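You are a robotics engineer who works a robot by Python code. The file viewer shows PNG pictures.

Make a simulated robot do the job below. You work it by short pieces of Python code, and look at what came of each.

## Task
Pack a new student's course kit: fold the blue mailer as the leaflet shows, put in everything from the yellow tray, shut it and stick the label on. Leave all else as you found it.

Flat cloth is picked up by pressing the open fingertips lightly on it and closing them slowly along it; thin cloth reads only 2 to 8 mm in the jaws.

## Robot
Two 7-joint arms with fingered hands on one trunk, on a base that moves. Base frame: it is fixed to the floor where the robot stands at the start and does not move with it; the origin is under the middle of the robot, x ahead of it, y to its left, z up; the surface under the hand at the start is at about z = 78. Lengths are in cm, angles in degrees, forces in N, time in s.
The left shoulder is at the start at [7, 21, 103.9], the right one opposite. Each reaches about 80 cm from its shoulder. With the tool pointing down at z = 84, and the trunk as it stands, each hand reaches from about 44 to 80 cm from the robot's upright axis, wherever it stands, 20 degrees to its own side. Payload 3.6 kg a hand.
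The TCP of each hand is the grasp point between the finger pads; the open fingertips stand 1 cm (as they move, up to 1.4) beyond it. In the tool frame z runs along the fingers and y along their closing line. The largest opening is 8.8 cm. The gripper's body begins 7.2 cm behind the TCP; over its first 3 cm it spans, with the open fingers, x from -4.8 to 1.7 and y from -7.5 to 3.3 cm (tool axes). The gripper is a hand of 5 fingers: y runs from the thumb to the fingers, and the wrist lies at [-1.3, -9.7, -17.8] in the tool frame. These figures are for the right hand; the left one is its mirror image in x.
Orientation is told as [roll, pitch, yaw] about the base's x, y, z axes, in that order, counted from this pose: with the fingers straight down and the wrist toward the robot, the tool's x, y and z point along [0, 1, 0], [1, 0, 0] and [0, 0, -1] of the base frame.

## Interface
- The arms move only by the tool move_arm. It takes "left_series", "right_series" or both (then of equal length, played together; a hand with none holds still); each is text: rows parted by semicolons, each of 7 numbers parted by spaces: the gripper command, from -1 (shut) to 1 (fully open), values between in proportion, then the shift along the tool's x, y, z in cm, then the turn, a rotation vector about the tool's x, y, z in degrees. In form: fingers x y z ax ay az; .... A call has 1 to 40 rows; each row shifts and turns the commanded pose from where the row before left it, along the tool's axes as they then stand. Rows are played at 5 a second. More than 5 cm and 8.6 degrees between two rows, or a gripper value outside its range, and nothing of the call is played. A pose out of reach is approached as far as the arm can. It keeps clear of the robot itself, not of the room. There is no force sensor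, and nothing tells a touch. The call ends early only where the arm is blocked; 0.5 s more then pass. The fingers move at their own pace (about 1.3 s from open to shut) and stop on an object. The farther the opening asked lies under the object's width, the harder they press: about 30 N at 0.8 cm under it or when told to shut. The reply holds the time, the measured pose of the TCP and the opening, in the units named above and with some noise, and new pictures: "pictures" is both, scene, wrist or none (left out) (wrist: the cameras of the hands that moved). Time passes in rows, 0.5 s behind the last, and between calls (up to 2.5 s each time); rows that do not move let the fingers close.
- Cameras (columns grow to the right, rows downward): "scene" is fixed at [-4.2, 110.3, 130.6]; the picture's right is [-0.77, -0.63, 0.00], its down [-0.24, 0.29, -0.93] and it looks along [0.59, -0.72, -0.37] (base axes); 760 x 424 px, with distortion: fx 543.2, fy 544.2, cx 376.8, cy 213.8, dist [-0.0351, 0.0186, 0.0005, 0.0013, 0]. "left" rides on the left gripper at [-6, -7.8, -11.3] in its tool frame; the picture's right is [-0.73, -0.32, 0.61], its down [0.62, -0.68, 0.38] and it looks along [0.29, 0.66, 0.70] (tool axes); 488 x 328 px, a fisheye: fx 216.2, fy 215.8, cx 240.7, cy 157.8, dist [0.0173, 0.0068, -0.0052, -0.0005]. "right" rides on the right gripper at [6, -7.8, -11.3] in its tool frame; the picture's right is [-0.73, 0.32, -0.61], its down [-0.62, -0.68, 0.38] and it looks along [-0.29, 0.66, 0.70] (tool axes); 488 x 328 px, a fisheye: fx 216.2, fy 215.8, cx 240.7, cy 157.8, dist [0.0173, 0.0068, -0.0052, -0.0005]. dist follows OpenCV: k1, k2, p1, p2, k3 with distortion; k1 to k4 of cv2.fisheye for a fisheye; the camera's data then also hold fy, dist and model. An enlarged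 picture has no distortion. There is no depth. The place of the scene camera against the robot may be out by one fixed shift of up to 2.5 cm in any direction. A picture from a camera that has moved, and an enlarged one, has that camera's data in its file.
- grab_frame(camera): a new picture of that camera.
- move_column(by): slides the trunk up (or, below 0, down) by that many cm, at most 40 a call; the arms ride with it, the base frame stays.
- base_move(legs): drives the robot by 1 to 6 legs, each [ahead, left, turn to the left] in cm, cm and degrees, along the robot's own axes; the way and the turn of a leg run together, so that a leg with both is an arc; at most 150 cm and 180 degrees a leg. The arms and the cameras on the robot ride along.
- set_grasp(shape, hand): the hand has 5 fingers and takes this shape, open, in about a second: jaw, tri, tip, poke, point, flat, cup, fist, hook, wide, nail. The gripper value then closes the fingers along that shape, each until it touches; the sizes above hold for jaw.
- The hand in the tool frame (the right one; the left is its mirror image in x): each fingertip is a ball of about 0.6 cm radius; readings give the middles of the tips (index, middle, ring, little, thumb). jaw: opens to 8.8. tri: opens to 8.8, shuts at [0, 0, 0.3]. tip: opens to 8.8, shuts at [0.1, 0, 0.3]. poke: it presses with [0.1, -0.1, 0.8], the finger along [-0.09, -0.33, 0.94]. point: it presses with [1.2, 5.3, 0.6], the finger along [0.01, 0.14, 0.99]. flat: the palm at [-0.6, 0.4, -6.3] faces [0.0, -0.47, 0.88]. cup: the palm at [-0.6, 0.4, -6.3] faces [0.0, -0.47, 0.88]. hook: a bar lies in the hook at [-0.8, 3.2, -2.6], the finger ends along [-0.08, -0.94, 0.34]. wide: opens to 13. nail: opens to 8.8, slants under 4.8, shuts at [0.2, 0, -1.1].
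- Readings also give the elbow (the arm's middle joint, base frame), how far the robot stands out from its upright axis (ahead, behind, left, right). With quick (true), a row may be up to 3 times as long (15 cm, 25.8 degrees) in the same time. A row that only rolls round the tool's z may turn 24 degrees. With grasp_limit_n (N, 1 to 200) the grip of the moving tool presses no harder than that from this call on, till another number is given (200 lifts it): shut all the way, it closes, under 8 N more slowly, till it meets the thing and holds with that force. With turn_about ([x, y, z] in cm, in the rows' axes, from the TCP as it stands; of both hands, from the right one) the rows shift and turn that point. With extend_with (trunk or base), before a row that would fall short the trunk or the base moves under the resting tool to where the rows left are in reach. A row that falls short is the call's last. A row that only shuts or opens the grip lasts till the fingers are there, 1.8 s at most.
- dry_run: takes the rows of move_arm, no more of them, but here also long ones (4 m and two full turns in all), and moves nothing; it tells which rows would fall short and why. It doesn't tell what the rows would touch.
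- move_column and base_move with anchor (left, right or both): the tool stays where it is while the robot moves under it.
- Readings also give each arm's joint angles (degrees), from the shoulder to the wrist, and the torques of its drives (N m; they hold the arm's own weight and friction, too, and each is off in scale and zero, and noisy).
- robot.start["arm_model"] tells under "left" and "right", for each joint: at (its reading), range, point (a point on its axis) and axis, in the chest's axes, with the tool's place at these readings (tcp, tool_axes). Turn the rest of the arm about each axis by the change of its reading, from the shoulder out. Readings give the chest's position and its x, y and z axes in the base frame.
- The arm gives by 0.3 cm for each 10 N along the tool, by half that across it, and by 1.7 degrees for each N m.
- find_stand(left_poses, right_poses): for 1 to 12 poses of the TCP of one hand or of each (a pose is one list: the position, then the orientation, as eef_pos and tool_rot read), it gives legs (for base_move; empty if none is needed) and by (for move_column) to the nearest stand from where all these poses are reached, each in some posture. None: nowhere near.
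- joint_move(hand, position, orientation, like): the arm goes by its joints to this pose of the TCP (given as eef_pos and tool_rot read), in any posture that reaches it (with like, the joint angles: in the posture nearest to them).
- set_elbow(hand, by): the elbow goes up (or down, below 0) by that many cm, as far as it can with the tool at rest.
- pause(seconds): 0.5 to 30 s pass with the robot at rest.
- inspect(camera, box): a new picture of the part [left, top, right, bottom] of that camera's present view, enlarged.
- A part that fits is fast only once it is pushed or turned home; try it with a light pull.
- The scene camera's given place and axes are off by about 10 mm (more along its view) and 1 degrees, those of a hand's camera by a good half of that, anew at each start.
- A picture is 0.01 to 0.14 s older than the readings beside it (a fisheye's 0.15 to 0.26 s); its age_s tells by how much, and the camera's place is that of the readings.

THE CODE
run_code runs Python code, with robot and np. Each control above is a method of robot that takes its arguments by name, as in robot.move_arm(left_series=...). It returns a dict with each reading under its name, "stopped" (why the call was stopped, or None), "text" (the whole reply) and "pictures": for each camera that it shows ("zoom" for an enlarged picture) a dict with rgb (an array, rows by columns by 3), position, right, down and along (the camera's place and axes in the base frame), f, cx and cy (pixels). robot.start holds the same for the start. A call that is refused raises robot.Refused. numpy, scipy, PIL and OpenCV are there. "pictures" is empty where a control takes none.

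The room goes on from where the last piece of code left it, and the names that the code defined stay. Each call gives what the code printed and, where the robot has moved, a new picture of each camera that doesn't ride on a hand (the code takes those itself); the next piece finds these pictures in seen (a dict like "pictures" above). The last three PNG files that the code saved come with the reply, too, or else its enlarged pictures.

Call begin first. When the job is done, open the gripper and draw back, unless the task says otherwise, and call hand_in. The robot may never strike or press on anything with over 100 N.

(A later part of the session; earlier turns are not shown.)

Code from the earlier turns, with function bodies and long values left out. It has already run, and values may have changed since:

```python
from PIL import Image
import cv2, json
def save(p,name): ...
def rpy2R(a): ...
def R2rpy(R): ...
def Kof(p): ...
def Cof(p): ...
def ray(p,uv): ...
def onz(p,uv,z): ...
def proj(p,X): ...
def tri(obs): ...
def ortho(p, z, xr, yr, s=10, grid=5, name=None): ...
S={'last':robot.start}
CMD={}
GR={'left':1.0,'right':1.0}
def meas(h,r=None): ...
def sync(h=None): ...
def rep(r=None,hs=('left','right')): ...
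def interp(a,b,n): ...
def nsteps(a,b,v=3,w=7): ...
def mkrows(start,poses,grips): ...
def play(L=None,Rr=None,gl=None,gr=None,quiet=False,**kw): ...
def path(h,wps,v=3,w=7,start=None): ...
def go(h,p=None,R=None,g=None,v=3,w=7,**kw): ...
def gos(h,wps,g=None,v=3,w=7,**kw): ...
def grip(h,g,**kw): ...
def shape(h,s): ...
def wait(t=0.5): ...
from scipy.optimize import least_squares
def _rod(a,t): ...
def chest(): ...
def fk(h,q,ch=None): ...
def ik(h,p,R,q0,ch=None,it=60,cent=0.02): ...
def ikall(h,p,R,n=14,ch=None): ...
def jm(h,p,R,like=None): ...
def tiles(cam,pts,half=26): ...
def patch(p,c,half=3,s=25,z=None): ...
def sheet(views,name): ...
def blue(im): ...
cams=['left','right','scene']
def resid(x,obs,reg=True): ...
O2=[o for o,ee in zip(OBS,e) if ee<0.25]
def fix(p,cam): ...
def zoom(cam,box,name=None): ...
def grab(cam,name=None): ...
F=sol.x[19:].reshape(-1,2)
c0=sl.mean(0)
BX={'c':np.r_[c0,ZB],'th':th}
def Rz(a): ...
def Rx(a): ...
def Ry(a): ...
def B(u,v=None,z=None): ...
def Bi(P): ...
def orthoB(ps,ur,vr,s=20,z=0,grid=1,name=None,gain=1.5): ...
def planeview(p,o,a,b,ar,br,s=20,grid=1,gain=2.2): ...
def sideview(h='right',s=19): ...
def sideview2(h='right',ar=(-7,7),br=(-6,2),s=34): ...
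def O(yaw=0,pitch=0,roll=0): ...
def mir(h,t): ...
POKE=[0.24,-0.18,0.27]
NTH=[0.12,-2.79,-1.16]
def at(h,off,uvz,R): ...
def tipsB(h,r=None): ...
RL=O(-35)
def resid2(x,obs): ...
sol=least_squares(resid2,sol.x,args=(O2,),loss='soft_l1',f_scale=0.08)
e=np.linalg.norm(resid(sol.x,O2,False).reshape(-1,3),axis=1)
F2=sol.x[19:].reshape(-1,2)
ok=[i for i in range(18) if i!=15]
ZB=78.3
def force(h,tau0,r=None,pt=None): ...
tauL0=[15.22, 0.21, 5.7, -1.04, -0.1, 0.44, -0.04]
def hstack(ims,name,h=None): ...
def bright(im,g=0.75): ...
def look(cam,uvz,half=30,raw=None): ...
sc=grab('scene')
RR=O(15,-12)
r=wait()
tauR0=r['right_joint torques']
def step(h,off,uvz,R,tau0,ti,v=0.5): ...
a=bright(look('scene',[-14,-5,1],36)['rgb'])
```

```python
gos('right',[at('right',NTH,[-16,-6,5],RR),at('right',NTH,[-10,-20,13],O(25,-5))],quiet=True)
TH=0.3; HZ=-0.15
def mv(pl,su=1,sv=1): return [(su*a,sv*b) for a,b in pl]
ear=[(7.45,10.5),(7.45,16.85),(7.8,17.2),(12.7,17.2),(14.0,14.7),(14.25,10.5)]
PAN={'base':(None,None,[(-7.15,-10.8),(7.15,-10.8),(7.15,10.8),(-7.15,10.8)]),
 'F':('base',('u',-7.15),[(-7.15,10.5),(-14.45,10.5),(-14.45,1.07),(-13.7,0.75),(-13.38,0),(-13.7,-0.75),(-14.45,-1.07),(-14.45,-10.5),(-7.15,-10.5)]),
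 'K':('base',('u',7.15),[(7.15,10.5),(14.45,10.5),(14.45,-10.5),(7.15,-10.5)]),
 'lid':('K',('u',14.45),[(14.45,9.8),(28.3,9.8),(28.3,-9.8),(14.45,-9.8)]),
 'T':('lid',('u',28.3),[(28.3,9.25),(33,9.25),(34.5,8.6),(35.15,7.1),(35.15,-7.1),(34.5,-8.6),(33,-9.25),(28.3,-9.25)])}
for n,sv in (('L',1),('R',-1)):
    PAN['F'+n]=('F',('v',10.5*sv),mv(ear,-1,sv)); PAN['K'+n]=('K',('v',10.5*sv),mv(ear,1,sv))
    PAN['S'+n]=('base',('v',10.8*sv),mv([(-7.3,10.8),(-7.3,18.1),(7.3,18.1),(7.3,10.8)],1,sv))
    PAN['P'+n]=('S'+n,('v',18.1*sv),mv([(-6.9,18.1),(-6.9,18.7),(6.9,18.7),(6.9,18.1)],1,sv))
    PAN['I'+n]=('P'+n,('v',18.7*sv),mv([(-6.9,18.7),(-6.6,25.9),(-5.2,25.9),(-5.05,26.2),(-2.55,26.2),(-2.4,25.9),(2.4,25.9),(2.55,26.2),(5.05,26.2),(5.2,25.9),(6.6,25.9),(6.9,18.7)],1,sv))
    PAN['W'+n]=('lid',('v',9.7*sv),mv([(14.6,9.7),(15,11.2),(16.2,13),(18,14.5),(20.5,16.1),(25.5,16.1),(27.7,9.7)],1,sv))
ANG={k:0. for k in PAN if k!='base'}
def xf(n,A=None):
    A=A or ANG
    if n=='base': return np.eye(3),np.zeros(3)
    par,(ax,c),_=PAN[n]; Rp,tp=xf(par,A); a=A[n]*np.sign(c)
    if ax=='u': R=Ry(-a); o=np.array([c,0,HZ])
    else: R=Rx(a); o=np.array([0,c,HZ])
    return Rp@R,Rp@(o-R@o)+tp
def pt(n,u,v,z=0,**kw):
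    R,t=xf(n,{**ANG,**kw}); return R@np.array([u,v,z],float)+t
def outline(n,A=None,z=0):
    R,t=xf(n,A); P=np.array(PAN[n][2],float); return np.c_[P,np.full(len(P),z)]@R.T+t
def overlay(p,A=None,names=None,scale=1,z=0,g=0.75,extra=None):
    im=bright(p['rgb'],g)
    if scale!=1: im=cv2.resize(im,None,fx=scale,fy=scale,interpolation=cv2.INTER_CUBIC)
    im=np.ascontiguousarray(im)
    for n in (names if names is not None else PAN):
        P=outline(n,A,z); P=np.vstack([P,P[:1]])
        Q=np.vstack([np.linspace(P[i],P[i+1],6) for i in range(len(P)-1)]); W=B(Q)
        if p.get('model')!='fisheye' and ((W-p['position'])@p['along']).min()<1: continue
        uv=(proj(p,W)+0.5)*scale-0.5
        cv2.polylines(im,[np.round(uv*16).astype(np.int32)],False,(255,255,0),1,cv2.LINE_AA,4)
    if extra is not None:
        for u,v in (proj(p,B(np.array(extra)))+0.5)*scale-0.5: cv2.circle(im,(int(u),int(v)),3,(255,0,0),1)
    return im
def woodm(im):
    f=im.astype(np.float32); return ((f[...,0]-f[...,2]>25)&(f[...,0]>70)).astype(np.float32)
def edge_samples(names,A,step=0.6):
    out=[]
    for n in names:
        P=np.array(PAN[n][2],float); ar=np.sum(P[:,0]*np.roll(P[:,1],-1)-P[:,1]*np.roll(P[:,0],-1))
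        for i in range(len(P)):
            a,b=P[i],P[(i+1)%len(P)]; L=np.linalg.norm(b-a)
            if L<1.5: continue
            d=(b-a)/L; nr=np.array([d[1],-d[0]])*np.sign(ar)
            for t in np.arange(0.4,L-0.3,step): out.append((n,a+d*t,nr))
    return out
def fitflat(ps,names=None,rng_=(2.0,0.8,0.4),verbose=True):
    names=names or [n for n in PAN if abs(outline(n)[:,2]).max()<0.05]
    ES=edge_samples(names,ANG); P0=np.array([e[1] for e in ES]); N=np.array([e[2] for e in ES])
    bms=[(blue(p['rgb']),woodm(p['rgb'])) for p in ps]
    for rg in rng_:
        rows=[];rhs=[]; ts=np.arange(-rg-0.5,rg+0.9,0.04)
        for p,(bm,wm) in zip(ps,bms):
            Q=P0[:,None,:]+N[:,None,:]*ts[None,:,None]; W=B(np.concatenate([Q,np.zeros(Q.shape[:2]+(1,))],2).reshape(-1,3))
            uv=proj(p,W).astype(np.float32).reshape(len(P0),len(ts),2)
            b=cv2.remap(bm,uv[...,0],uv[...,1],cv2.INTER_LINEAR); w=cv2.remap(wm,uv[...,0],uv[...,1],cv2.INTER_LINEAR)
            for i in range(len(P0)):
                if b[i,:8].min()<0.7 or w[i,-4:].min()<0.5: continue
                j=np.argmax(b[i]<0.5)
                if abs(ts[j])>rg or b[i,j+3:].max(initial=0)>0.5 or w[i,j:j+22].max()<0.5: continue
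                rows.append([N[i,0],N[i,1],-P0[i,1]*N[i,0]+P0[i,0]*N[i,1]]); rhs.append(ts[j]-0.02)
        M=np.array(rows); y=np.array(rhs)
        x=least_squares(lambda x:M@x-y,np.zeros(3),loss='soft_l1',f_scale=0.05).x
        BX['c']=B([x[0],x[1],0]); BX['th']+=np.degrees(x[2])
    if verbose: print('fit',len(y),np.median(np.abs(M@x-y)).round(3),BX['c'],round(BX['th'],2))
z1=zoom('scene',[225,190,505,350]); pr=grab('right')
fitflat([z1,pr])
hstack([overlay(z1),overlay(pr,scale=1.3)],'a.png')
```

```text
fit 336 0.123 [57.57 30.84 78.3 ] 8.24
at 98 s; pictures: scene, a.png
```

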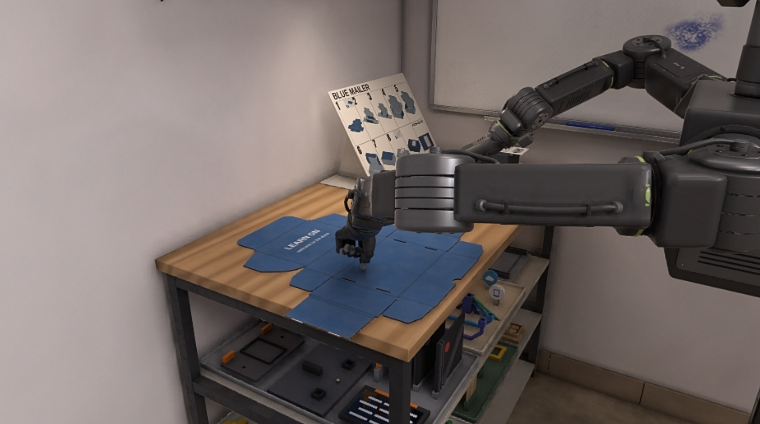

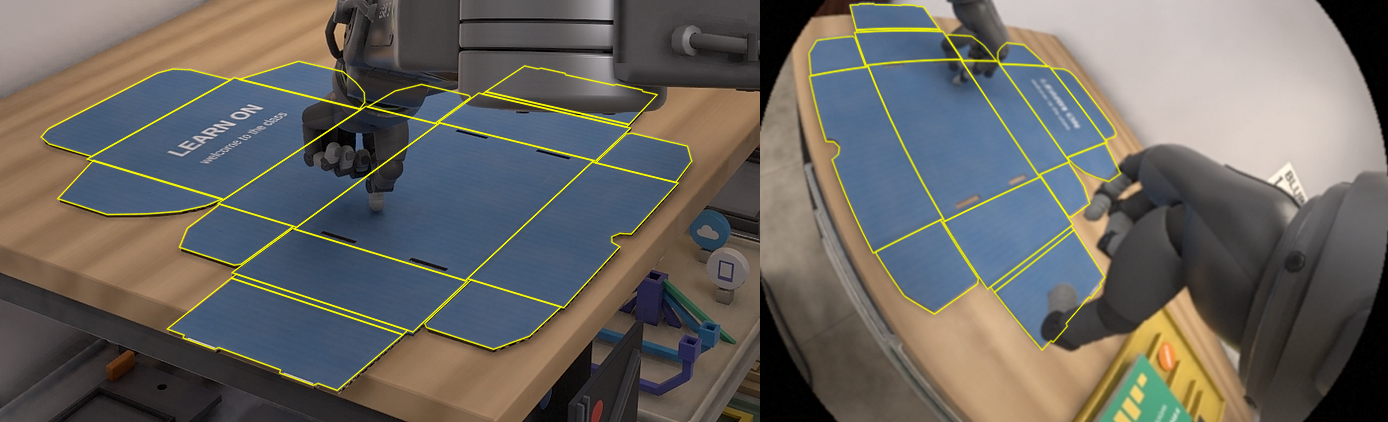

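```python
def up(h,dz,v=2,**kw): return go(h,CMD[h][0]+[0,0,dz],v=v,quiet=True,**kw)
def torq(h,n=3):
    return np.mean([wait(0.5)[h+'_joint torques'] for _ in range(n)],0)
up('left',4); shape('left','jaw')
RL=O(-65)
gos('left',[(B(3,1,5),RL),(B(3,1,1.5),RL)],v=1.5); tauL0=torq('left',1)
for z in (1.0,0.7,0.4):
    go('left',B(3,1,z),RL,quiet=True); print(z,force('left',tauL0),Bi(meas('left')[0]),tipsB('left')[:,2])
RR=O(15,-12)
gos('right',[at('right',NTH,[-16.5,-3,6],RR),at('right',NTH,[-16,-3,1.0],RR)],v=2)
gos('right',[at('right',NTH,[-15.4,-3,0.7],RR)],v=0.5); tauR0=torq('right',1)
for uvz in ([-15.3,-3,0.4],[-14.9,-3,0.35],[-14.6,-3,0.35],[-14.3,-3,0.35]):
    step('right',NTH,uvz,RR,tauR0,4)
a=bright(look('scene',[-14,-3,1],36)['rgb'])
for uvz in ([-14.2,-3,0.9],[-14.1,-3,1.6]):
    step('right',NTH,uvz,RR,tauR0,4)
hstack([a[:,200:600],bright(look('scene',[-14,-3,1],36)['rgb'])],'a.png')
```

```text
L [60.44 32.23 79.74] [  0.1   0.2 -56.7] w 8.22 err [ 0.05 -0.03 -0.06] [0.2 0.  0.1] q [ 80  17 -97  59 105 -43 -31]
1.0 [-0.74  0.5   1.42] [3.08 0.98 1.17] [0.83 0.7  1.14 2.71 1.03]
0.7 [-0.55  0.19  5.29] [3.   1.13 0.83] [0.53 0.55 0.84 2.42 0.64]
0.4 [-0.72  0.28  8.85] [2.94 0.97 0.82] [0.53 0.56 0.86 2.43 0.62]
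R [44.82 26.67 78.9 ] [  0.2 -11.9  23.4] w 4.39 err [-0.12  0.03  0.15] [0.1 0.2 0.2] q [  85   30 -117  122   16  -69  102]
R [45.5  26.78 78.37] [  0.2 -11.9  23.3] w 4.39 err [-0.03  0.05 -0.08] [0.1 0.2 0.1] q [  87   30 -118  121   17  -68  103]
[-15.3  -3.    0.4] [-15.51  -3.14   0.59] [ 0.05 -2.97 -1.25] F [-1.48 -1.28  1.69]
[-14.9   -3.     0.35] [-14.98  -3.19   0.34] [-0.04 -2.86 -1.08] F [-2.94 -1.26  1.21]
[-14.6   -3.     0.35] [-14.8   -3.07   0.45] [ 0.08 -2.85 -1.11] F [-3.66 -1.    1.12]
[-14.3   -3.     0.35] [-14.57  -3.02   0.36] [ 0.26 -2.92 -1.17] F [-6.01 -0.96  1.39]
[-14.2  -3.    0.9] [-14.38  -2.93   0.69] [ 0.13 -2.88 -1.05] F [-6.49 -0.49 -0.18]
[-14.1  -3.    1.6] [-14.28  -3.11   1.59] [-0.06 -2.83 -1.24] F [-5.03  0.81 -1.33]
at 114 s; pictures: scene, a.png
```

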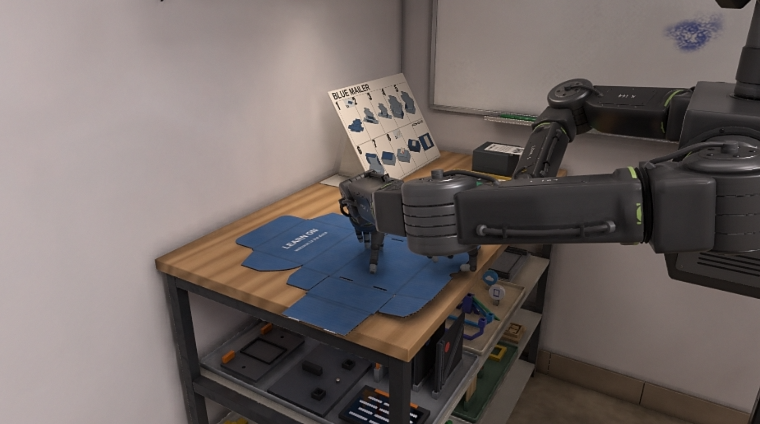

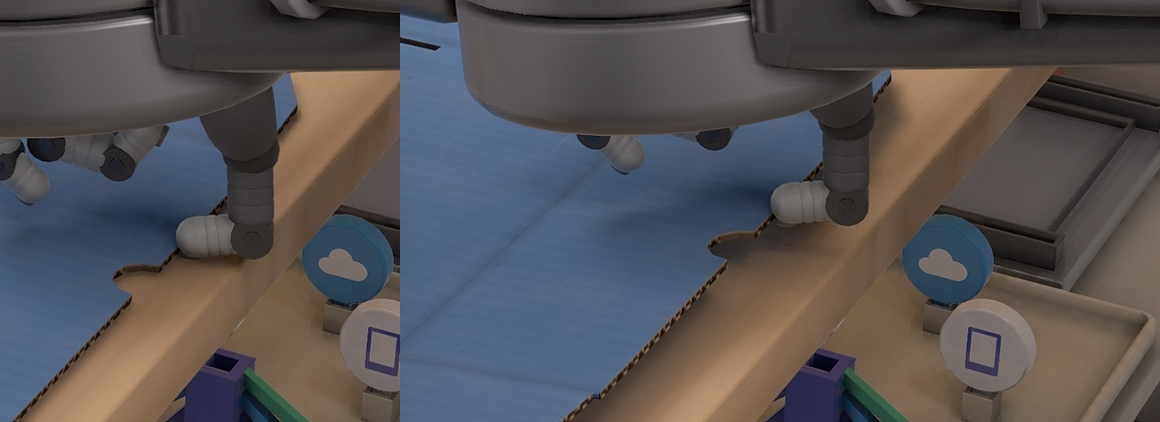

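```python
MCP=np.array([[0.6,2.6,-6.6],[-0.9,2.8,-6.6],[-2.3,2.5,-6.8],[-3.6,1.9,-7.2],[0.3,-2.3,-7.3]])
CURL=[[[-0.85,2.7,-2.3],[-0.85,0.3,-2.3],[-0.8,-0.3,-3.9]],[[-2.2,2.3,-2.8],[-2.2,0,-2.9],[-2.1,-0.6,-4.6]],[[-3.4,1.6,-3.8],[-3.3,-0.2,-3.7],[-3.1,-0.75,-5.2]]]
JO=[[[0.55,4.0,-3],[0.5,4.5,-0.8],[0.5,4.85,0.2]],[[-0.9,5.4,-3.2],[-0.9,5.5,-0.8],[-0.9,5,0.3]],[[-2.3,4.9,-3.4],[-2.3,5.2,-1.1],[-2.3,5,0]],[[-3.6,4,-4.4],[-3.6,4.6,-2.6],[-3.6,4.8,-1.6]],[[0.1,-3.9,-4.2],[0,-4.5,-1.3],[0,-5,0.1]]]
JS=[[[0.55,2.2,-2.9],[0.5,1.4,-0.8],[0.5,0.6,0.3]],[[-0.9,2.8,-2.5],[-0.9,1.7,-0.4],[-0.9,0.6,0.3]],[[-2.3,2.5,-2.8],[-2.3,1.6,-0.8],[-2.3,0.6,0]],[[-3.6,1.8,-3.8],[-3.6,1.3,-2],[-3.6,0.8,-1]],[[0.1,-2.5,-3.9],[0,-1.5,-1.2],[0,-0.7,0.3]]]
N0=[[[0.3,4.9,-3.4],[0.2,4.1,-1.4],[0.13,2.83,-1.05]]]+CURL+[[[0.1,-3.9,-4.2],[0.1,-4.6,-1.6],[0.12,-2.79,-1.16]]]
N1=[[[0.3,4.1,-2.8],[0.2,2.9,-1.1],[0.16,1.45,-1.12]]]+CURL+[[[0.1,-3.6,-4.2],[0.1,-3.4,-1.4],[0.14,-1.52,-1.23]]]
def fingers(s,g=1):
    t=(1-g)/2; J=np.array(JO)*(1-t)+np.array(JS)*t
    if s=='jaw': return J
    if s=='tri': return np.array([J[0],J[1],CURL[1],CURL[2],J[4]])
    if s=='tip': return np.array([J[0]-[0.4,0,0]]+CURL+[J[4]])
    if s=='nail': t=-g/0.6; return np.array(N0)*(1-t)+np.array(N1)*t
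    if s=='poke': return np.array([[[0.5,1.2,-3],[0.3,0.3,-1],[0.24,-0.18,0.27]]]+CURL+[[[0.6,-3.8,-4.1],[0.8,-1.8,-2],[0.83,-0.2,-3.2]]])
    if s=='point': return np.array([[[0.95,4.3,-3.2],[1.15,5.1,-1],[1.25,5.28,0]]]+CURL+[[[1.2,-1.5,-4.2],[1.4,0.8,-2.2],[1.44,2.56,-2.24]]])
    if s=='flat':
        T=np.array([[1.01,8.06,-2.11],[-0.85,8.86,-1.61],[-2.73,8.16,-2.02],[-4.58,6.3,-2.95],[3.39,4.85,-3.97]])
        return np.stack([MCP+(T-MCP)*k for k in (0.5,0.82,1)],1)
    if s=='wide': return np.array([[[0.55,5.4,-4.3],[0.5,6.6,-2.3],[0.53,7.02,-1.18]],[[-0.9,6.4,-4.5],[-0.9,7.2,-2.3],[-0.92,7.13,-1.1]],[[-2.3,5.9,-4.6],[-2.3,6.9,-2.6],[-2.27,7.11,-1.43]],[[-3.6,4.8,-5.3],[-3.7,5.9,-4],[-3.73,6.4,-2.97]],[[0.1,-3.9,-4.3],[0,-5.6,-2],[0,-7.12,-1.26]]])
SH={'left':'jaw','right':'nail'}
def shape(h,s):
    r=robot.set_grasp(shape=s,hand=h); S['last']=r; GR[h]=1.0; SH[h]=s; return r
FN=['idx','mid','ring','lit','thb']
def spheres(h,s=None,g=None):
    J=fingers(s or SH[h],GR[h] if g is None else g); P=[];r=[];nm=[]
    def seg(a,b,ra,rb,n,name):
        for t in np.linspace(0,1,n): P.append(np.array(a)*(1-t)+np.array(b)*t); r.append(ra*(1-t)+rb*t); nm.append(name)
    for i in range(5):
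        seg(MCP[i],J[i,0],1.3 if i==4 else 0.8,0.85 if i==4 else 0.7,5,FN[i]+'1'); seg(J[i,0],J[i,1],0.75 if i==4 else 0.68,0.68,4,FN[i]+'2'); seg(J[i,1],J[i,2],0.66,0.6,3,FN[i]+'3')
        if i<4: seg(MCP[i]+[0,-0.8,-0.6],[MCP[i][0]*0.6-0.5,-4,-9.8],1.0,1.6,6,'palm')
    seg([-1.3,-5.2,-11.8],[-1.3,-9.7,-17.8],3.2,4.6,4,'wrist'); seg([6,-8.1,-11.8],[6.4,-9,-12.8],1.8,1.9,2,'cam'); seg([2,-7,-11.5],[5,-8,-12],1,1,3,'cam')
    P=np.array(P)
    if h=='left': P=P*[-1,1,1]
    return P,np.array(r),np.array(nm)
def polyd(Q,poly):
    P=np.array(poly,float); a=P; b=np.roll(P,-1,0); d=b-a
    t=np.clip(((Q[:,None,:2]-a)*d).sum(2)/(d*d).sum(1),0,1); e=np.linalg.norm(Q[:,None,:2]-a-t[...,None]*d,axis=2).min(1)
    x=Q[:,0:1];y=Q[:,1:2]; cr=((a[:,1]>y)!=(b[:,1]>y))&(x<d[:,0]*(y-a[:,1])/np.where(d[:,1]==0,1e-9,d[:,1])+a[:,0])
    e[cr.sum(1)%2==1]=0
    return np.hypot(e,Q[:,2]+0.15)-0.15
def clear(h,pose,A=None,s=None,g=None,lim=0.6,other=None,skip=()):
    P,r,nm=spheres(h,s,g); W=pose[0]+P@pose[1].T; Q=Bi(W); out=[]
    for n in PAN:
        R,t=xf(n,A); d=polyd((Q-t)@R,PAN[n][2])-r
        for part in set(nm[d<lim]):
            if (n,part) not in skip: out.append((n,part,round(d[nm==part].min(),1)))
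    oh='left' if h=='right' else 'right'; P2,r2,nm2=spheres(oh); op=other or CMD[oh]; W2=op[0]+P2@op[1].T
    D=np.linalg.norm(W[:,None]-W2[None],axis=2)-r[:,None]-r2[None]; i,j=np.unravel_index(D.argmin(),D.shape)
    return ' '.join(f'{a}/{b}:{c}' for a,b,c in sorted(out))+f' | other {D.min():.1f} {nm[i]}-{nm2[j]} | zmin {(Q[:,2]-r).min()+0.3:.1f} {nm[(Q[:,2]-r).argmin()]}'
C=np.array([-6.9,-0.15]); pts_=[]
for t in (20,30,40,50,60,70,80,90):
    a=np.radians(t); E=C+7.3*np.array([-np.cos(a),np.sin(a)])+0.15*np.array([-np.sin(a),-np.cos(a)])
    o=[np.interp(t,[12,45,90],[-0.05,-0.2,-0.55]),np.interp(t,[12,45,90],[0.3,-0.1,-0.8])]
    c=E+o; pts_.append([c[0],-3,c[1]]); print(t,c,clear('right',at('right',NTH,pts_[-1],RR),{**ANG,'F':t}))
ims=[]
for i,uvz in enumerate(pts_[:7]):
    step('right',NTH,uvz,RR,tauR0,4,v=0.7)
    if i in (2,6): ims.append(bright(look('scene',[-10,0,3],40)['rgb']))
hstack(ims,'a.png',330)
```

```text
20 [-13.9    2.41] F/thb3:-0.7 | other 6.3 idx1-cam | zmin 2.1 thb2
30 [-13.43   3.45] F/thb3:-0.7 | other 5.7 idx1-cam | zmin 3.1 thb2
40 [-12.77   4.39] F/thb3:-0.6 | other 5.2 idx1-cam | zmin 4.1 thb2
50 [-11.95   5.17] F/thb3:-0.5 | other 4.8 idx1-cam | zmin 4.8 thb2
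60 [-11.     5.76] F/thb3:-0.4 | other 4.6 idx1-cam | zmin 5.4 thb2
70 [-9.93  6.17] F/thb3:-0.3 | other 4.3 idx1-palm | zmin 5.8 thb2
80 [-8.79  6.37] F/thb3:-0.3 | other 3.4 idx2-palm | zmin 6.0 thb2
90 [-7.6   6.35] F/thb3:-0.3 | other 2.4 idx2-palm | zmin 6.0 thb2
[-13.9   -3.     2.41] [-14.14  -3.12   2.2 ] [ 0.02 -2.89 -1.05] F [-6.68 -0.69 -0.49]
[-13.43  -3.     3.45] [-13.78  -3.11   3.13] [ 0.02 -2.89 -1.05] F [-7.07 -1.75 -1.19]
[-12.77  -3.     4.39] [-13.1   -3.     4.61] [ 0.15 -2.88 -1.29] F [-10.88  -2.71   1.7 ]
[-11.95  -3.     5.17] [-12.38  -3.27   5.13] [-0.01 -2.94 -1.11] F [-9.51 -2.02  2.2 ]
[-11.    -3.     5.76] [-11.29  -3.15   5.91] [-0.01 -2.84 -1.24] F [-11.48  -2.19   5.74]
[-9.93 -3.    6.17] [-10.01  -3.15   6.35] [-0.01 -2.73 -1.23] F [-8.94 -1.69  3.25]
[-8.79 -3.    6.37] [-8.94 -3.17  6.61] [-0.01 -2.73 -1.23] F [-9.58 -2.49  5.41]
at 121 s; pictures: scene, a.png
```

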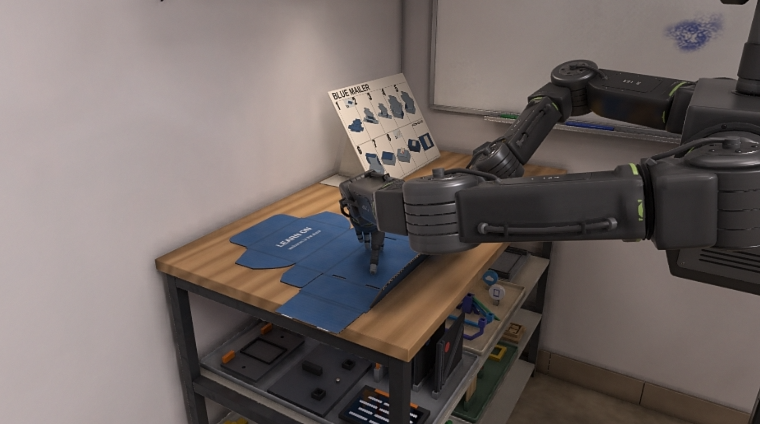

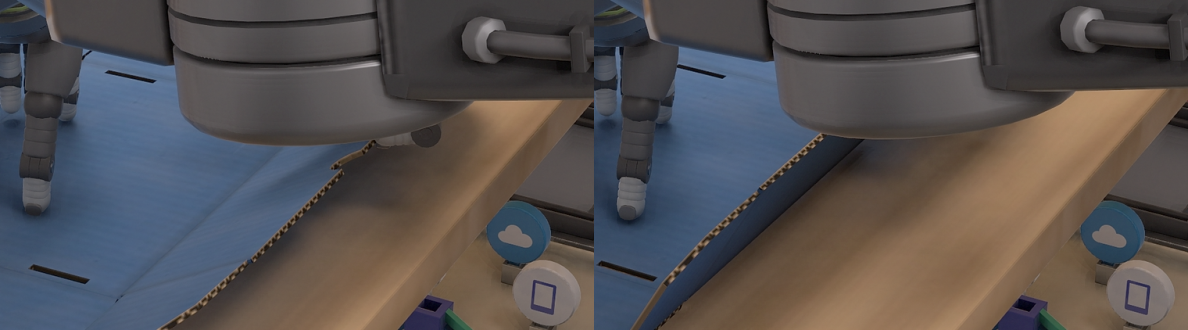

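```python
def refit(cams_=('scene','left'),names=None,pre=None):
    ps=[]
    for c in cams_:
        if c=='scene':
            uv=proj(sc,B(np.vstack([outline(n) for n in PAN]))); lo=uv.min(0)-15; hi=uv.max(0)+15
            ps.append(zoom('scene',[max(0,lo[0]),max(0,lo[1]),min(760,hi[0]),min(424,hi[1])]))
        else: ps.append(grab(c))
    fitflat(ps,names,rng_=pre or (2.0,0.8,0.4)); return ps
ANG['F']=60
BX['c']=B(2.5,0,0)
ps=refit(pre=(3,2,0.8,0.4))
print(tipsB('right')[4],tipsB('left'))
pr=grab('right')
hstack([overlay(ps[0]),overlay(pr,scale=1.3)],'a.png')
```

```text
fit 148 0.075 [59.84 30.93 78.3 ] 8.38
[-11.21  -2.9    6.61] [[ 2.38 -3.41  0.77]
 [ 3.75 -2.86  0.7 ]
 [ 5.06 -2.37  0.94]
 [ 6.06 -1.4   2.52]
 [-1.32  5.83  0.67]]
at 121 s; pictures: a.png
```

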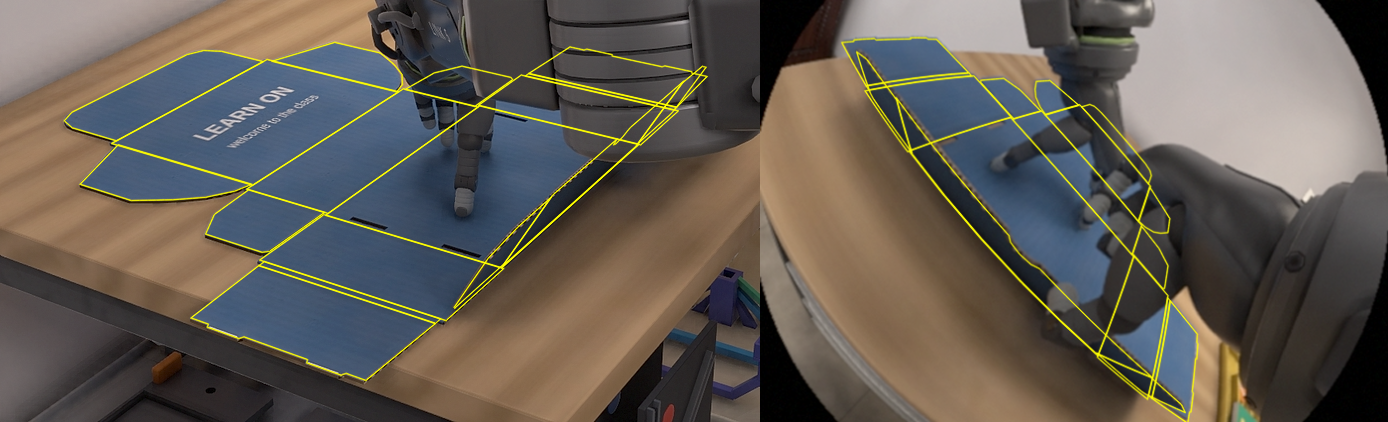

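```python
gos('right',[at('right',NTH,[-11.7,-3,7.1],RR),at('right',NTH,[-14,-3,8.5],RR)],v=0.7,quiet=True)
gos('right',[at('right',NTH,[-17,-14,11],O(25,-5))],quiet=True); wait(1)
def fitang(ps,n,lo,hi,edges=None,others=None,verbose=True):
    # score by image gradient along the panel's projected outline
    gs=[]
    for p in ps:
        f=cv2.GaussianBlur(np.log(p['rgb'].astype(np.float32)+12),(0,0),1.0)
        gs.append((cv2.Sobel(f,cv2.CV_32F,1,0),cv2.Sobel(f,cv2.CV_32F,0,1)))
    As=np.arange(lo,hi,0.5); sc_=[]
    for a in As:
        A={**ANG,n:a}; tot=0
        for m in [n]+(others or []):
            for z in (0,-0.3):
                P=outline(m,A,z); P2=np.roll(P,-1,0); L=np.linalg.norm(P2-P,axis=1); Q=[];D=[]
                for i in range(len(P)):
                    for t in np.arange(0.2,L[i],0.4): Q.append(P[i]+(P2[i]-P[i])*t/L[i]); D.append((P2[i]-P[i])/L[i])
                Q=np.array(Q);D=np.array(D)
                for p,(gx,gy) in zip(ps,gs):
                    uv=proj(p,B(Q)); d=proj(p,B(Q+0.1*D))-uv; d/=np.linalg.norm(d,axis=1)[:,None]+1e-9; uv=uv.astype(np.float32)
                    X=cv2.remap(gx,uv[:,0:1],uv[:,1:2],cv2.INTER_LINEAR)[:,0]; Y=cv2.remap(gy,uv[:,0:1],uv[:,1:2],cv2.INTER_LINEAR)[:,0]
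                    tot+=np.minimum(np.linalg.norm(X*-d[:,1:2]+Y*d[:,0:1],axis=1),1.5).sum()
        sc_.append(tot)
    sc_=np.array(sc_); ANG[n]=float(As[sc_.argmax()])
    if verbose: print(n,ANG[n],'score',round(sc_.max()/np.median(sc_),2))
    return ANG[n]
ps=refit(('scene','right'))
fitang(ps,'F',0,70,others=['FL','FR'])
hstack([overlay(ps[0]),overlay(ps[1],scale=1.3)],'a.png')
```

```text
fit 157 0.059 [59.8  30.96 78.3 ] 8.29
F 33.5 score 2.0
at 125 s; pictures: scene, a.png
```

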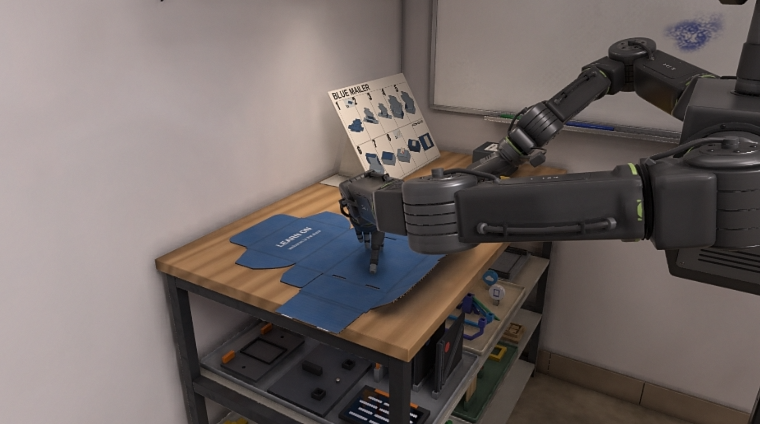

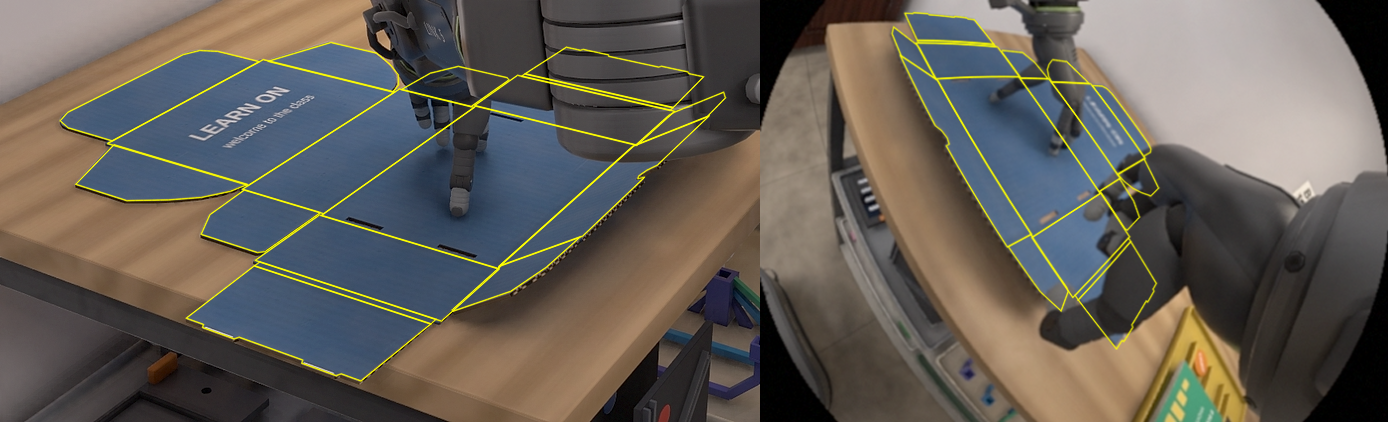

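```python
def touch(h,n,u,v,side,R,A,tip=1,s=None,g=None,gap=0.0,parts=None):
    # pose that puts fingertip `tip` on panel n at flat coords (u,v); side=-1 outer face, +1 inner face
    Rn,t=xf(n,A); nrm=Rn[:,2]*side
    c=Rn@np.array([u,v,-0.15])+t+nrm*(0.75+gap)
    J=fingers(s or SH[h],GR[h] if g is None else g)
    p=B(c)-R@mir(h,J[tip,2])
    if parts:
        P,r,nm=spheres(h,s,g); m=np.isin(nm,parts); Q=(Bi(p+P[m]@R.T)-t)@Rn
        d=side*(Q[:,2]+0.15)-0.15-r[m]; p=p+Rz(BX['th'])@nrm*max(0,gap-d.min())
    return p,R
def ikpath(h,poses,q0=None,ch=None):
    q=np.array(q0 if q0 is not None else S['last'][h+'_joint angles']); out=[]
    for p,R in poses:
        q,e,m,pts=ik(h,p,R,q,ch,it=25); out.append((e,m,q.copy()))
    return out
def dry(h,poses):
    r=robot.dry_run(**{h+'_series':mkrows(CMD[h],poses,[GR[h]]*len(poses))}); return r['text']
up('left',2.0); RL=O(-65)
go('left',B(3,2,2.8),RL,quiet=True); go('left',B(3,2,1.4),quiet=True); tauL0=torq('left',1); go('left',B(3,2,0.35),v=0.6); print(force('left',tauL0))
TIPS=['idx3','mid3','ring3','lit3','thb3']
plan=[]
for t in (30,45,60,75,90,105,115,125):
    R=O(25,np.interp(t,[30,125],[-18,0])); A={**ANG,'F':t}
    ps_=touch('right','F',-13.1,-3.5,-1,R,A,1,'flat',parts=TIPS); plan.append(ps_)
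    print(t,Bi(ps_[0]),clear('right',ps_,A,'flat'))
pre=(plan[0][0]+Rz(BX['th'])@[-2.5,-1,0.3],plan[0][1])
print(dry('right',[pre]+plan))
```

```text
L [62.62 33.59 79.19] [  0.3  -0.5 -56.5] w 8.72 err [0.14 0.22 0.54] [-0.3 -0.5  0.2] q [ 78  13 -92  48 108 -46 -41]
[-0.51  0.75  8.11]
30 [-20.32  -6.08  -2.26] F/lit2:0.5 F/lit3:0.3 F/mid2:0.3 F/mid3:0.2 F/ring2:0.1 F/ring3:-0.0 | other 13.5 idx3-cam | zmin 1.7 mid3
45 [-19.76  -6.17  -0.49] F/lit3:0.5 F/mid2:0.5 F/mid3:0.2 F/ring2:0.3 F/ring3:0.0 | other 12.2 idx3-cam | zmin 3.1 mid3
60 [-18.85  -6.24   1.06] F/mid3:0.2 F/ring2:0.6 F/ring3:0.0 | other 11.0 idx3-cam | zmin 4.2 mid3
75 [-17.63  -6.31   2.31] F/mid3:0.2 F/ring3:-0.0 | other 9.9 idx3-cam | zmin 5.1 mid3
90 [-16.19  -6.37   3.18] F/mid3:0.1 F/ring3:-0.0 | other 9.0 idx3-cam | zmin 5.5 mid3
105 [-14.65  -6.42   3.61] F/mid3:0.0 F/ring3:0.0 | other 8.5 idx3-cam | zmin 5.5 mid3
115 [-13.65  -6.45   3.66] F/mid3:0.0 F/ring3:0.0 | other 7.9 mid3-palm | zmin 5.3 mid3
125 [-12.74  -6.47   3.54] F/mid3:-0.0 F/ring3:0.1 | other 7.1 mid3-palm | zmin 4.9 mid3
every row is in reach
right fingertips at the last pose, as now bent (base frame): [[50.5, 24.2, 82.9], [48.3, 21.9, 85.8], [48.8, 20.6, 86.4], [49.2, 19.7, 87.0], [45.7, 21.2, 83.0]]
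at 129 s; pictures: scene
```

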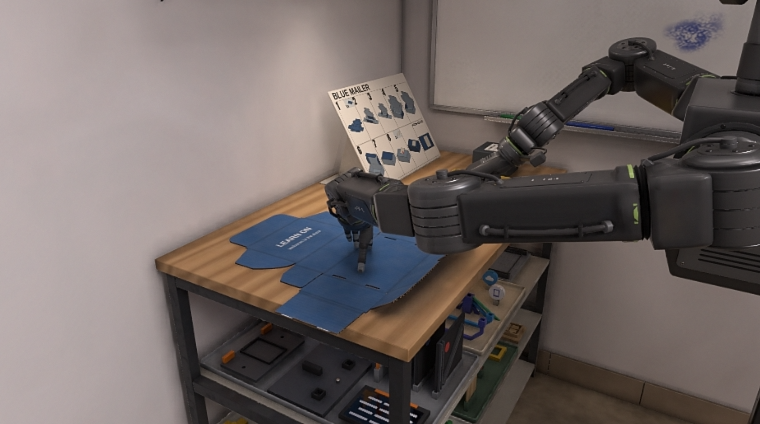

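```python
def Bv(*d): return Rz(BX['th'])@np.array(d,float)
def off(ps,*d): return (ps[0]+Bv(*d),ps[1])
shape('right','flat')
def fpush(t): 
    R=O(15,np.interp(t,[30,125],[-18,0])); return touch('right','F',-13.2,-3.5,-1,R,{**ANG,'F':t},1,'flat',parts=TIPS)
p0=fpush(30)
gos('right',[off(p0,-4,-1,5),off(p0,-2.5,-0.5,0.3)],v=2.5,quiet=True)
gos('right',[p0],v=1,quiet=True); tauR0=torq('right',1)
for seg_ in ((38,45,52,60),(68,75,82,90),(97,104,111,118)):
    gos('right',[fpush(t) for t in seg_],v=0.6,quiet=True); print(seg_[-1],Rz(-BX['th'])@force('right',tauR0),tipsB('right')[1])
ps=refit(('scene','right')); fitang(ps,'F',90,135,others=['FL','FR']); a=overlay(ps[0])
gos('right',[fpush(t) for t in (105,90,75,60)],v=1,quiet=True); gos('right',[off(fpush(60),-2,-7,4)],quiet=True); wait(1.5)
ps=refit(('scene','right')); fitang(ps,'F',50,125,others=['FL','FR'])
hstack([a,overlay(ps[1],scale=1.3)],'a.png')
```

```text
60 [-0.99 -1.2   1.16] [-11.3   -4.38   9.62]
90 [-1.37 -1.79  0.04] [-8.37 -4.33 10.59]
118 [-1.33 -1.86 -1.1 ] [-5.49 -4.33 10.25]
fit 169 0.06 [59.84 30.92 78.3 ] 8.42
F 122.5 score 1.11
fit 163 0.088 [59.87 30.89 78.3 ] 8.41
F 122.5 score 1.26
at 144 s; pictures: scene, a.png
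```

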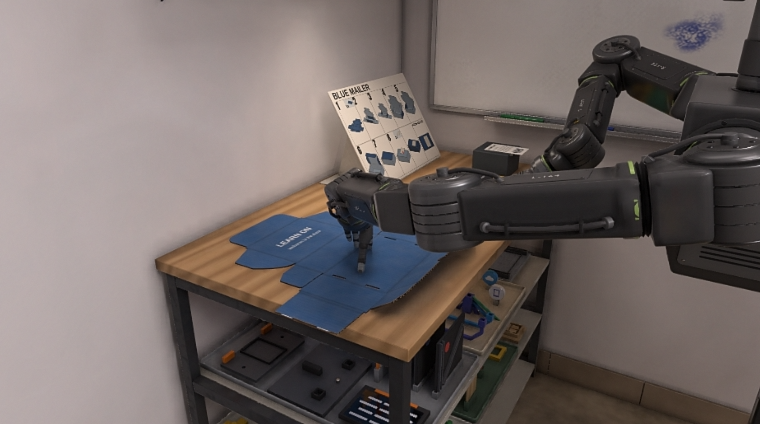

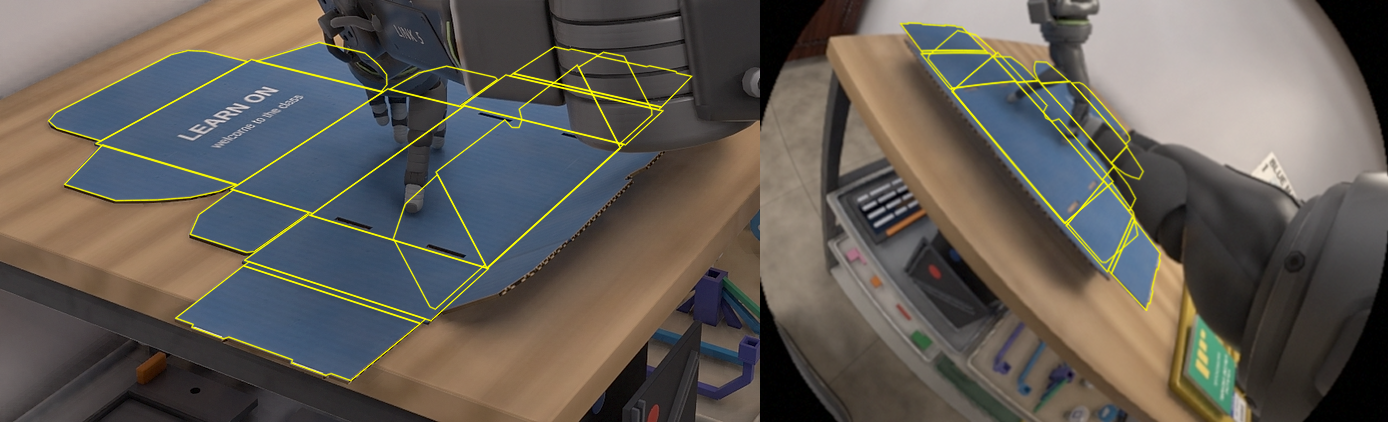

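```python
ANG['F']=33.5
r=S['last']; print(r['right_shape'],r['right_gripper_width'],r['right_fingertips'])
gos('right',[off(CMD['right'],0,0,4)],quiet=True)
for g in (0.8,0.6,0.3,0,-0.4):
    grip('right',g,quiet=True); r=wait(0.5); print(g,r['right_gripper_width'],r['right_fingertips'])
grip('right',1,quiet=True); r=wait(1); print(1,r['right_gripper_width'],r['right_fingertips'])
Image.new('RGB',(8,8)).save('a.png')
```

```text
flat 8.04 [[1.01, 8.11, -2.12], [-0.99, 8.9, -1.69], [-2.84, 8.13, -1.9], [-4.63, 6.2, -3.02], [3.38, 4.73, -3.92]]
0.8 8.04 [[1.01, 8.11, -2.12], [-0.99, 8.9, -1.69], [-2.84, 8.13, -1.9], [-4.63, 6.2, -3.02], [3.38, 4.73, -3.92]]
0.6 8.04 [[1.01, 8.11, -2.12], [-0.99, 8.9, -1.69], [-2.84, 8.13, -1.9], [-4.63, 6.2, -3.02], [3.38, 4.73, -3.92]]
0.3 8.04 [[1.01, 8.11, -2.12], [-0.99, 8.9, -1.69], [-2.84, 8.13, -1.9], [-4.63, 6.2, -3.02], [3.38, 4.73, -3.92]]
0 8.04 [[1.01, 8.11, -2.12], [-0.99, 8.9, -1.69], [-2.84, 8.13, -1.9], [-4.63, 6.2, -3.02], [3.38, 4.73, -3.92]]
-0.4 8.04 [[1.01, 8.11, -2.12], [-0.99, 8.9, -1.69], [-2.84, 8.13, -1.9], [-4.63, 6.2, -3.02], [3.38, 4.73, -3.92]]
1 8.04 [[1.01, 8.11, -2.12], [-0.99, 8.9, -1.69], [-2.84, 8.13, -1.9], [-4.63, 6.2, -3.02], [3.38, 4.73, -3.92]]
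at 175 s; pictures: scene, a.png
```

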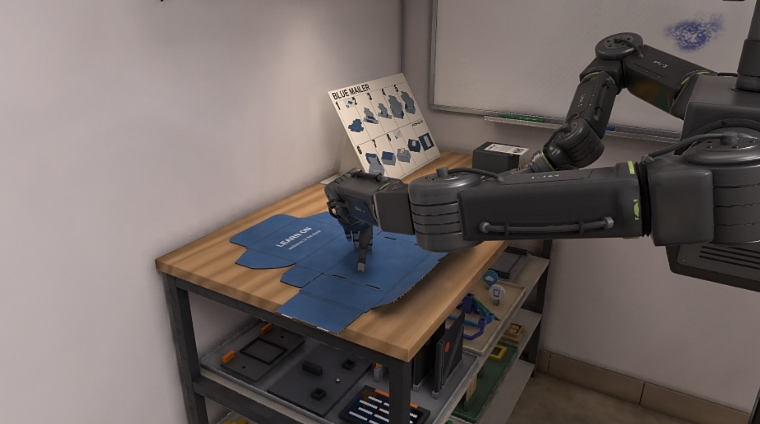

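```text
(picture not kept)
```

```python
rep()
r=robot.move_arm(right_series='1 0 0 0 0 0 0'); print(r['text']); S['last']=r
sync('right')
print(dry('right',[off(p0,-4,-1,5),off(p0,-2.5,-0.5,0.3),p0]))
Image.new('RGB',(8,8)).save('a.png')
```

```text
L [62.69 33.43 79.18] [  0.4  -0.9 -56.5] w 8.77 err [0.21 0.06 0.53] [-0.5 -0.8  0.2] q [ 77  13 -93  47 109 -46 -42]
R [41.29 17.76 88.25] [  0.1 -10.9  24.2] w 8.04 err [0.56 1.63 0.7 ] [-0.5  1.3  0.8] q [ 109   49 -127  144   26  -65  100]
time_s: 175.4
left_eef_pos: [62.69, 33.42, 79.18]
left_tool_rot: [0.4, -0.9, -56.5]
left_gripper_width: 8.77
left_shape: jaw
left_fingertips: [[-0.59, 4.91, 0.18], [0.98, 4.96, 0.31], [2.28, 5.12, 0.03], [3.6, 4.69, -1.55], [0.0, -5.03, 0.13]]
left_joint angles: [77.3, 12.9, -93.2, 47.1, 109.3, -45.5, -41.6]
left_joint torques: [10.91, 0.12, 1.33, -0.47, -0.44, -0.6, -0.07]
left_elbow: [31.54, 52.6, 103.74]
right_eef_pos: [41.29, 17.76, 88.25]
right_tool_rot: [0.1, -10.9, 24.2]
right_gripper_width: 8.04
right_shape: flat
right_fingertips: [[1.01, 8.11, -2.12], [-0.99, 8.9, -1.69], [-2.84, 8.13, -1.9], [-4.63, 6.2, -3.02], [3.38, 4.73, -3.92]]
right_joint angles: [109.2, 48.8, -127.4, 144.2, 26.1, -65.3, 100.0]
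right_joint torques: [8.64, -1.51, 5.42, 0.54, -0.6, -0.1, 0.06]
right_elbow: [32.41, -15.4, 116.11]
right joints allow a turn about the tool's z of: [70.0, -50.0]
trunk travel left (down, up): [-64.0, 30.0]
robot x, y, heading: [-1.97, 22.96, 7.9]
stands out: [71.2, 26.7, 31.7, 50.0]
chest position: [-1.43, 22.99, 110.45]
chest axes: [[0.9908, 0.1352, -0.0018], [-0.1352, 0.9908, 0.0005], [0.0019, -0.0003, 1.0]]
right hand would fall short: row 1 (row 1: joint 4 at its end (1 is at the shoulder); short by 9.0 cm and 7.0 degrees; another posture of the arm reaches the last pose; with extend_with the robot looks for a place from which the rows are in reach)
right fingertips at the last pose, as now bent (base frame): [[46.0, 26.9, 80.5], [47.5, 25.6, 80.4], [47.6, 23.5, 80.5], [46.4, 21.0, 80.9], [41.6, 27.7, 81.2]]
at 175 s; pictures: scene, a.png
```

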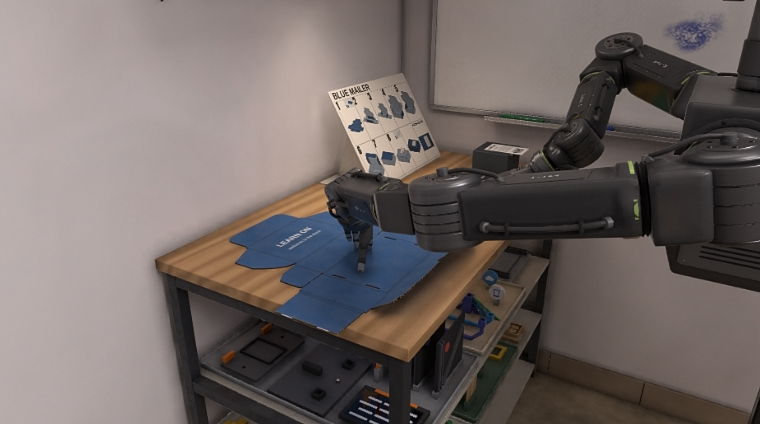

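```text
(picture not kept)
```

```python
def play(L=None,Rr=None,gl=None,gr=None,quiet=False,check=True,tol=1.2,**kw):
    tr={};gs={}
    for h,t,g in (('left',L,gl),('right',Rr,gr)):
        if t is not None:
            tr[h]=list(t); g=GR[h] if g is None else g
            gs[h]=list(g) if np.ndim(g) else [g]*len(t)
    n=max(len(t) for t in tr.values())
    for h in tr:
        tr[h]+= [tr[h][-1]]*(n-len(tr[h])); gs[h]+=[gs[h][-1]]*(n-len(gs[h]))
    for i in range(0,n,40):
        a={h+'_series':mkrows(CMD[h],tr[h][i:i+40],gs[h][i:i+40]) for h in tr}
        if check:
            t=robot.dry_run(**a)['text']
            if 'every row is in reach' not in t: raise RuntimeError('DRY: '+t[:450])
        r=robot.move_arm(**a,**kw); S['last']=r
        for h in tr: CMD[h]=tr[h][min(i+40,n)-1]; GR[h]=gs[h][min(i+40,n)-1]
        odd=[l for l in r['text'].split('\n') if not l.startswith(('time_s','left_','right_','trunk travel','robot x','stands out','chest ','left joints allow','right joints allow'))]
        bad=any(np.linalg.norm(meas(h)[0]-CMD[h][0])>tol for h in tr)
        if odd: print('NOTE',odd)
        if r['stopped'] or bad or any('short' in l for l in odd):
            rep(r,tuple(tr))
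            if r['stopped'] or any('short' in l for l in odd):
                for h in tr: sync(h)
            raise RuntimeError('stopped/short')
    if not quiet: rep(r,tuple(tr))
    return r
go('right',CMD['right'][0]+Bv(3,-1,3),quiet=True)
shape('right','nail'); grip('right',-0.1,quiet=True)
def fpush(t): 
    R=O(15,np.interp(t,[30,125],[-25,-30])); return touch('right','F',-13.4,-4,-1,R,{**ANG,'F':t},4,parts=['thb3'])
for t in (30,45,60,90,105,120): print(t,clear('right',fpush(t),{**ANG,'F':t}))
p0=fpush(30)
print(dry('right',[off(p0,-2.5,-0.5,5),off(p0,-2.5,-0.5,0.3),p0,fpush(60),fpush(90),fpush(120)]))
Image.new('RGB',(8,8)).save('a.png')
```

```text
30 F/thb3:0.0 | other 8.0 idx1-cam | zmin 1.5 thb2
45 F/thb3:-0.0 | other 7.4 idx1-cam | zmin 2.9 thb2
60 F/thb3:-0.0 | other 7.0 idx1-cam | zmin 4.0 thb2
90 F/thb3:0.0 | other 4.8 idx2-palm | zmin 5.2 thb2
105 F/thb3:-0.0 | other 3.5 idx2-palm | zmin 5.2 thb2
120 F/thb3:0.0 | other 2.3 idx2-palm | zmin 4.7 thb2
every row is in reach
right fingertips at the last pose, as now bent (base frame): [[59.8, 28.0, 86.1], [56.6, 25.6, 87.3], [56.5, 24.3, 87.8], [56.6, 23.2, 88.1], [55.7, 26.2, 83.7]]
at 179 s; pictures: scene, a.png
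```

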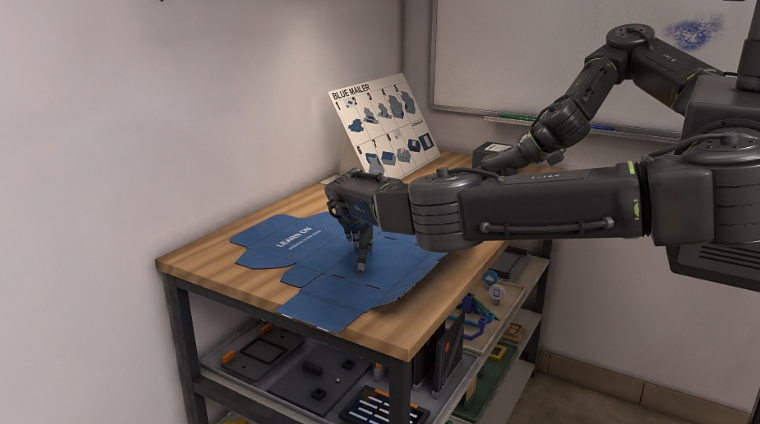

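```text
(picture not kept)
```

```python
def chk(h,wps,A=None,s=None,g=None,lim=0.4,start=None,other=None):
    P,r,nm=spheres(h,s,g); worst={}; oh='left' if h=='right' else 'right'; P2,r2,nm2=spheres(oh); op=other or CMD[oh]; W2=op[0]+P2@op[1].T; om=(99,); zm=(99,)
    X={n:xf(n,A) for n in PAN}; ps=path(h,wps,v=0.7,w=4,start=start)
    for k,(p,R_) in enumerate(ps):
        W=p+P@R_.T; Q=Bi(W)
        for n,(R,t) in X.items():
            d=polyd((Q-t)@R,PAN[n][2])-r; i=d.argmin()
            if d[i]<lim and d[i]<worst.get(n,(99,))[0]: worst[n]=(round(float(d[i]),1),str(nm[i]),round((k+1)/len(ps),2))
        D=np.linalg.norm(W[:,None]-W2[None],axis=2)-r[:,None]-r2[None]; i,j=np.unravel_index(D.argmin(),D.shape)
        if D[i,j]<om[0]: om=(round(float(D[i,j]),1),str(nm[i]),str(nm2[j]))
        z=(Q[:,2]-r+0.3)
        if z.min()<zm[0]: zm=(round(float(z.min()),1),str(nm[z.argmin()]))
    print('chk',h,worst,'other',om,'z',zm); return worst
def fpush(t): 
    R=O(15,-32); return touch('right','F',-13.4,-4,-1,R,{**ANG,'F':t},4,parts=['thb3'])
p0=fpush(30); ap=[off(p0,-2.2,-0.5,5),off(p0,-2.2,-0.5,0.3),off(p0,0,0,0)]
w=chk('right',ap)
gos('right',ap[:2],v=2,quiet=True)
gos('right',[p0],v=1,quiet=True); tauR0=torq('right',1)
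for seg_ in ((38,45,52,60),(68,75,82,90),(97,104,111,118)):
    gos('right',[fpush(t) for t in seg_],v=0.6,quiet=True); print(seg_[-1],Rz(-BX['th'])@force('right',tauR0),tipsB('right')[4])
ANG['F']=118; ps=refit(('scene','right')); fitang(ps,'F',100,135,others=['FL','FR']); a=overlay(ps[0])
gos('right',[fpush(t) for t in (105,90,75,60)],v=1,quiet=True); gos('right',[off(fpush(60),-2,-1,3),off(fpush(60),-1,-9,7)],quiet=True); wait(1.5)
ps=refit(('scene','right')); fitang(ps,'F',60,110,others=['FL','FR'])
hstack([a,overlay(ps[1],scale=1.3)],'a.png')
```

```text
chk right {'F': (0.4, 'thb3', 1.0)} other (8.0, 'idx1', 'cam') z (1.3, 'thb2')
60 [-5.09 -0.22  0.3 ] [-11.25  -4.14   4.59]
90 [-9.11 -3.77  1.73] [-8.31 -4.38  5.87]
118 [-10.35  -2.73   2.81] [-5.12 -3.85  5.5 ]
fit 198 0.145 [60.04 30.99 78.3 ] 8.62
F 116.0 score 1.25
fit 191 0.091 [59.93 30.93 78.3 ] 8.82
F 74.5 score 1.54
at 195 s; pictures: scene, a.png
```

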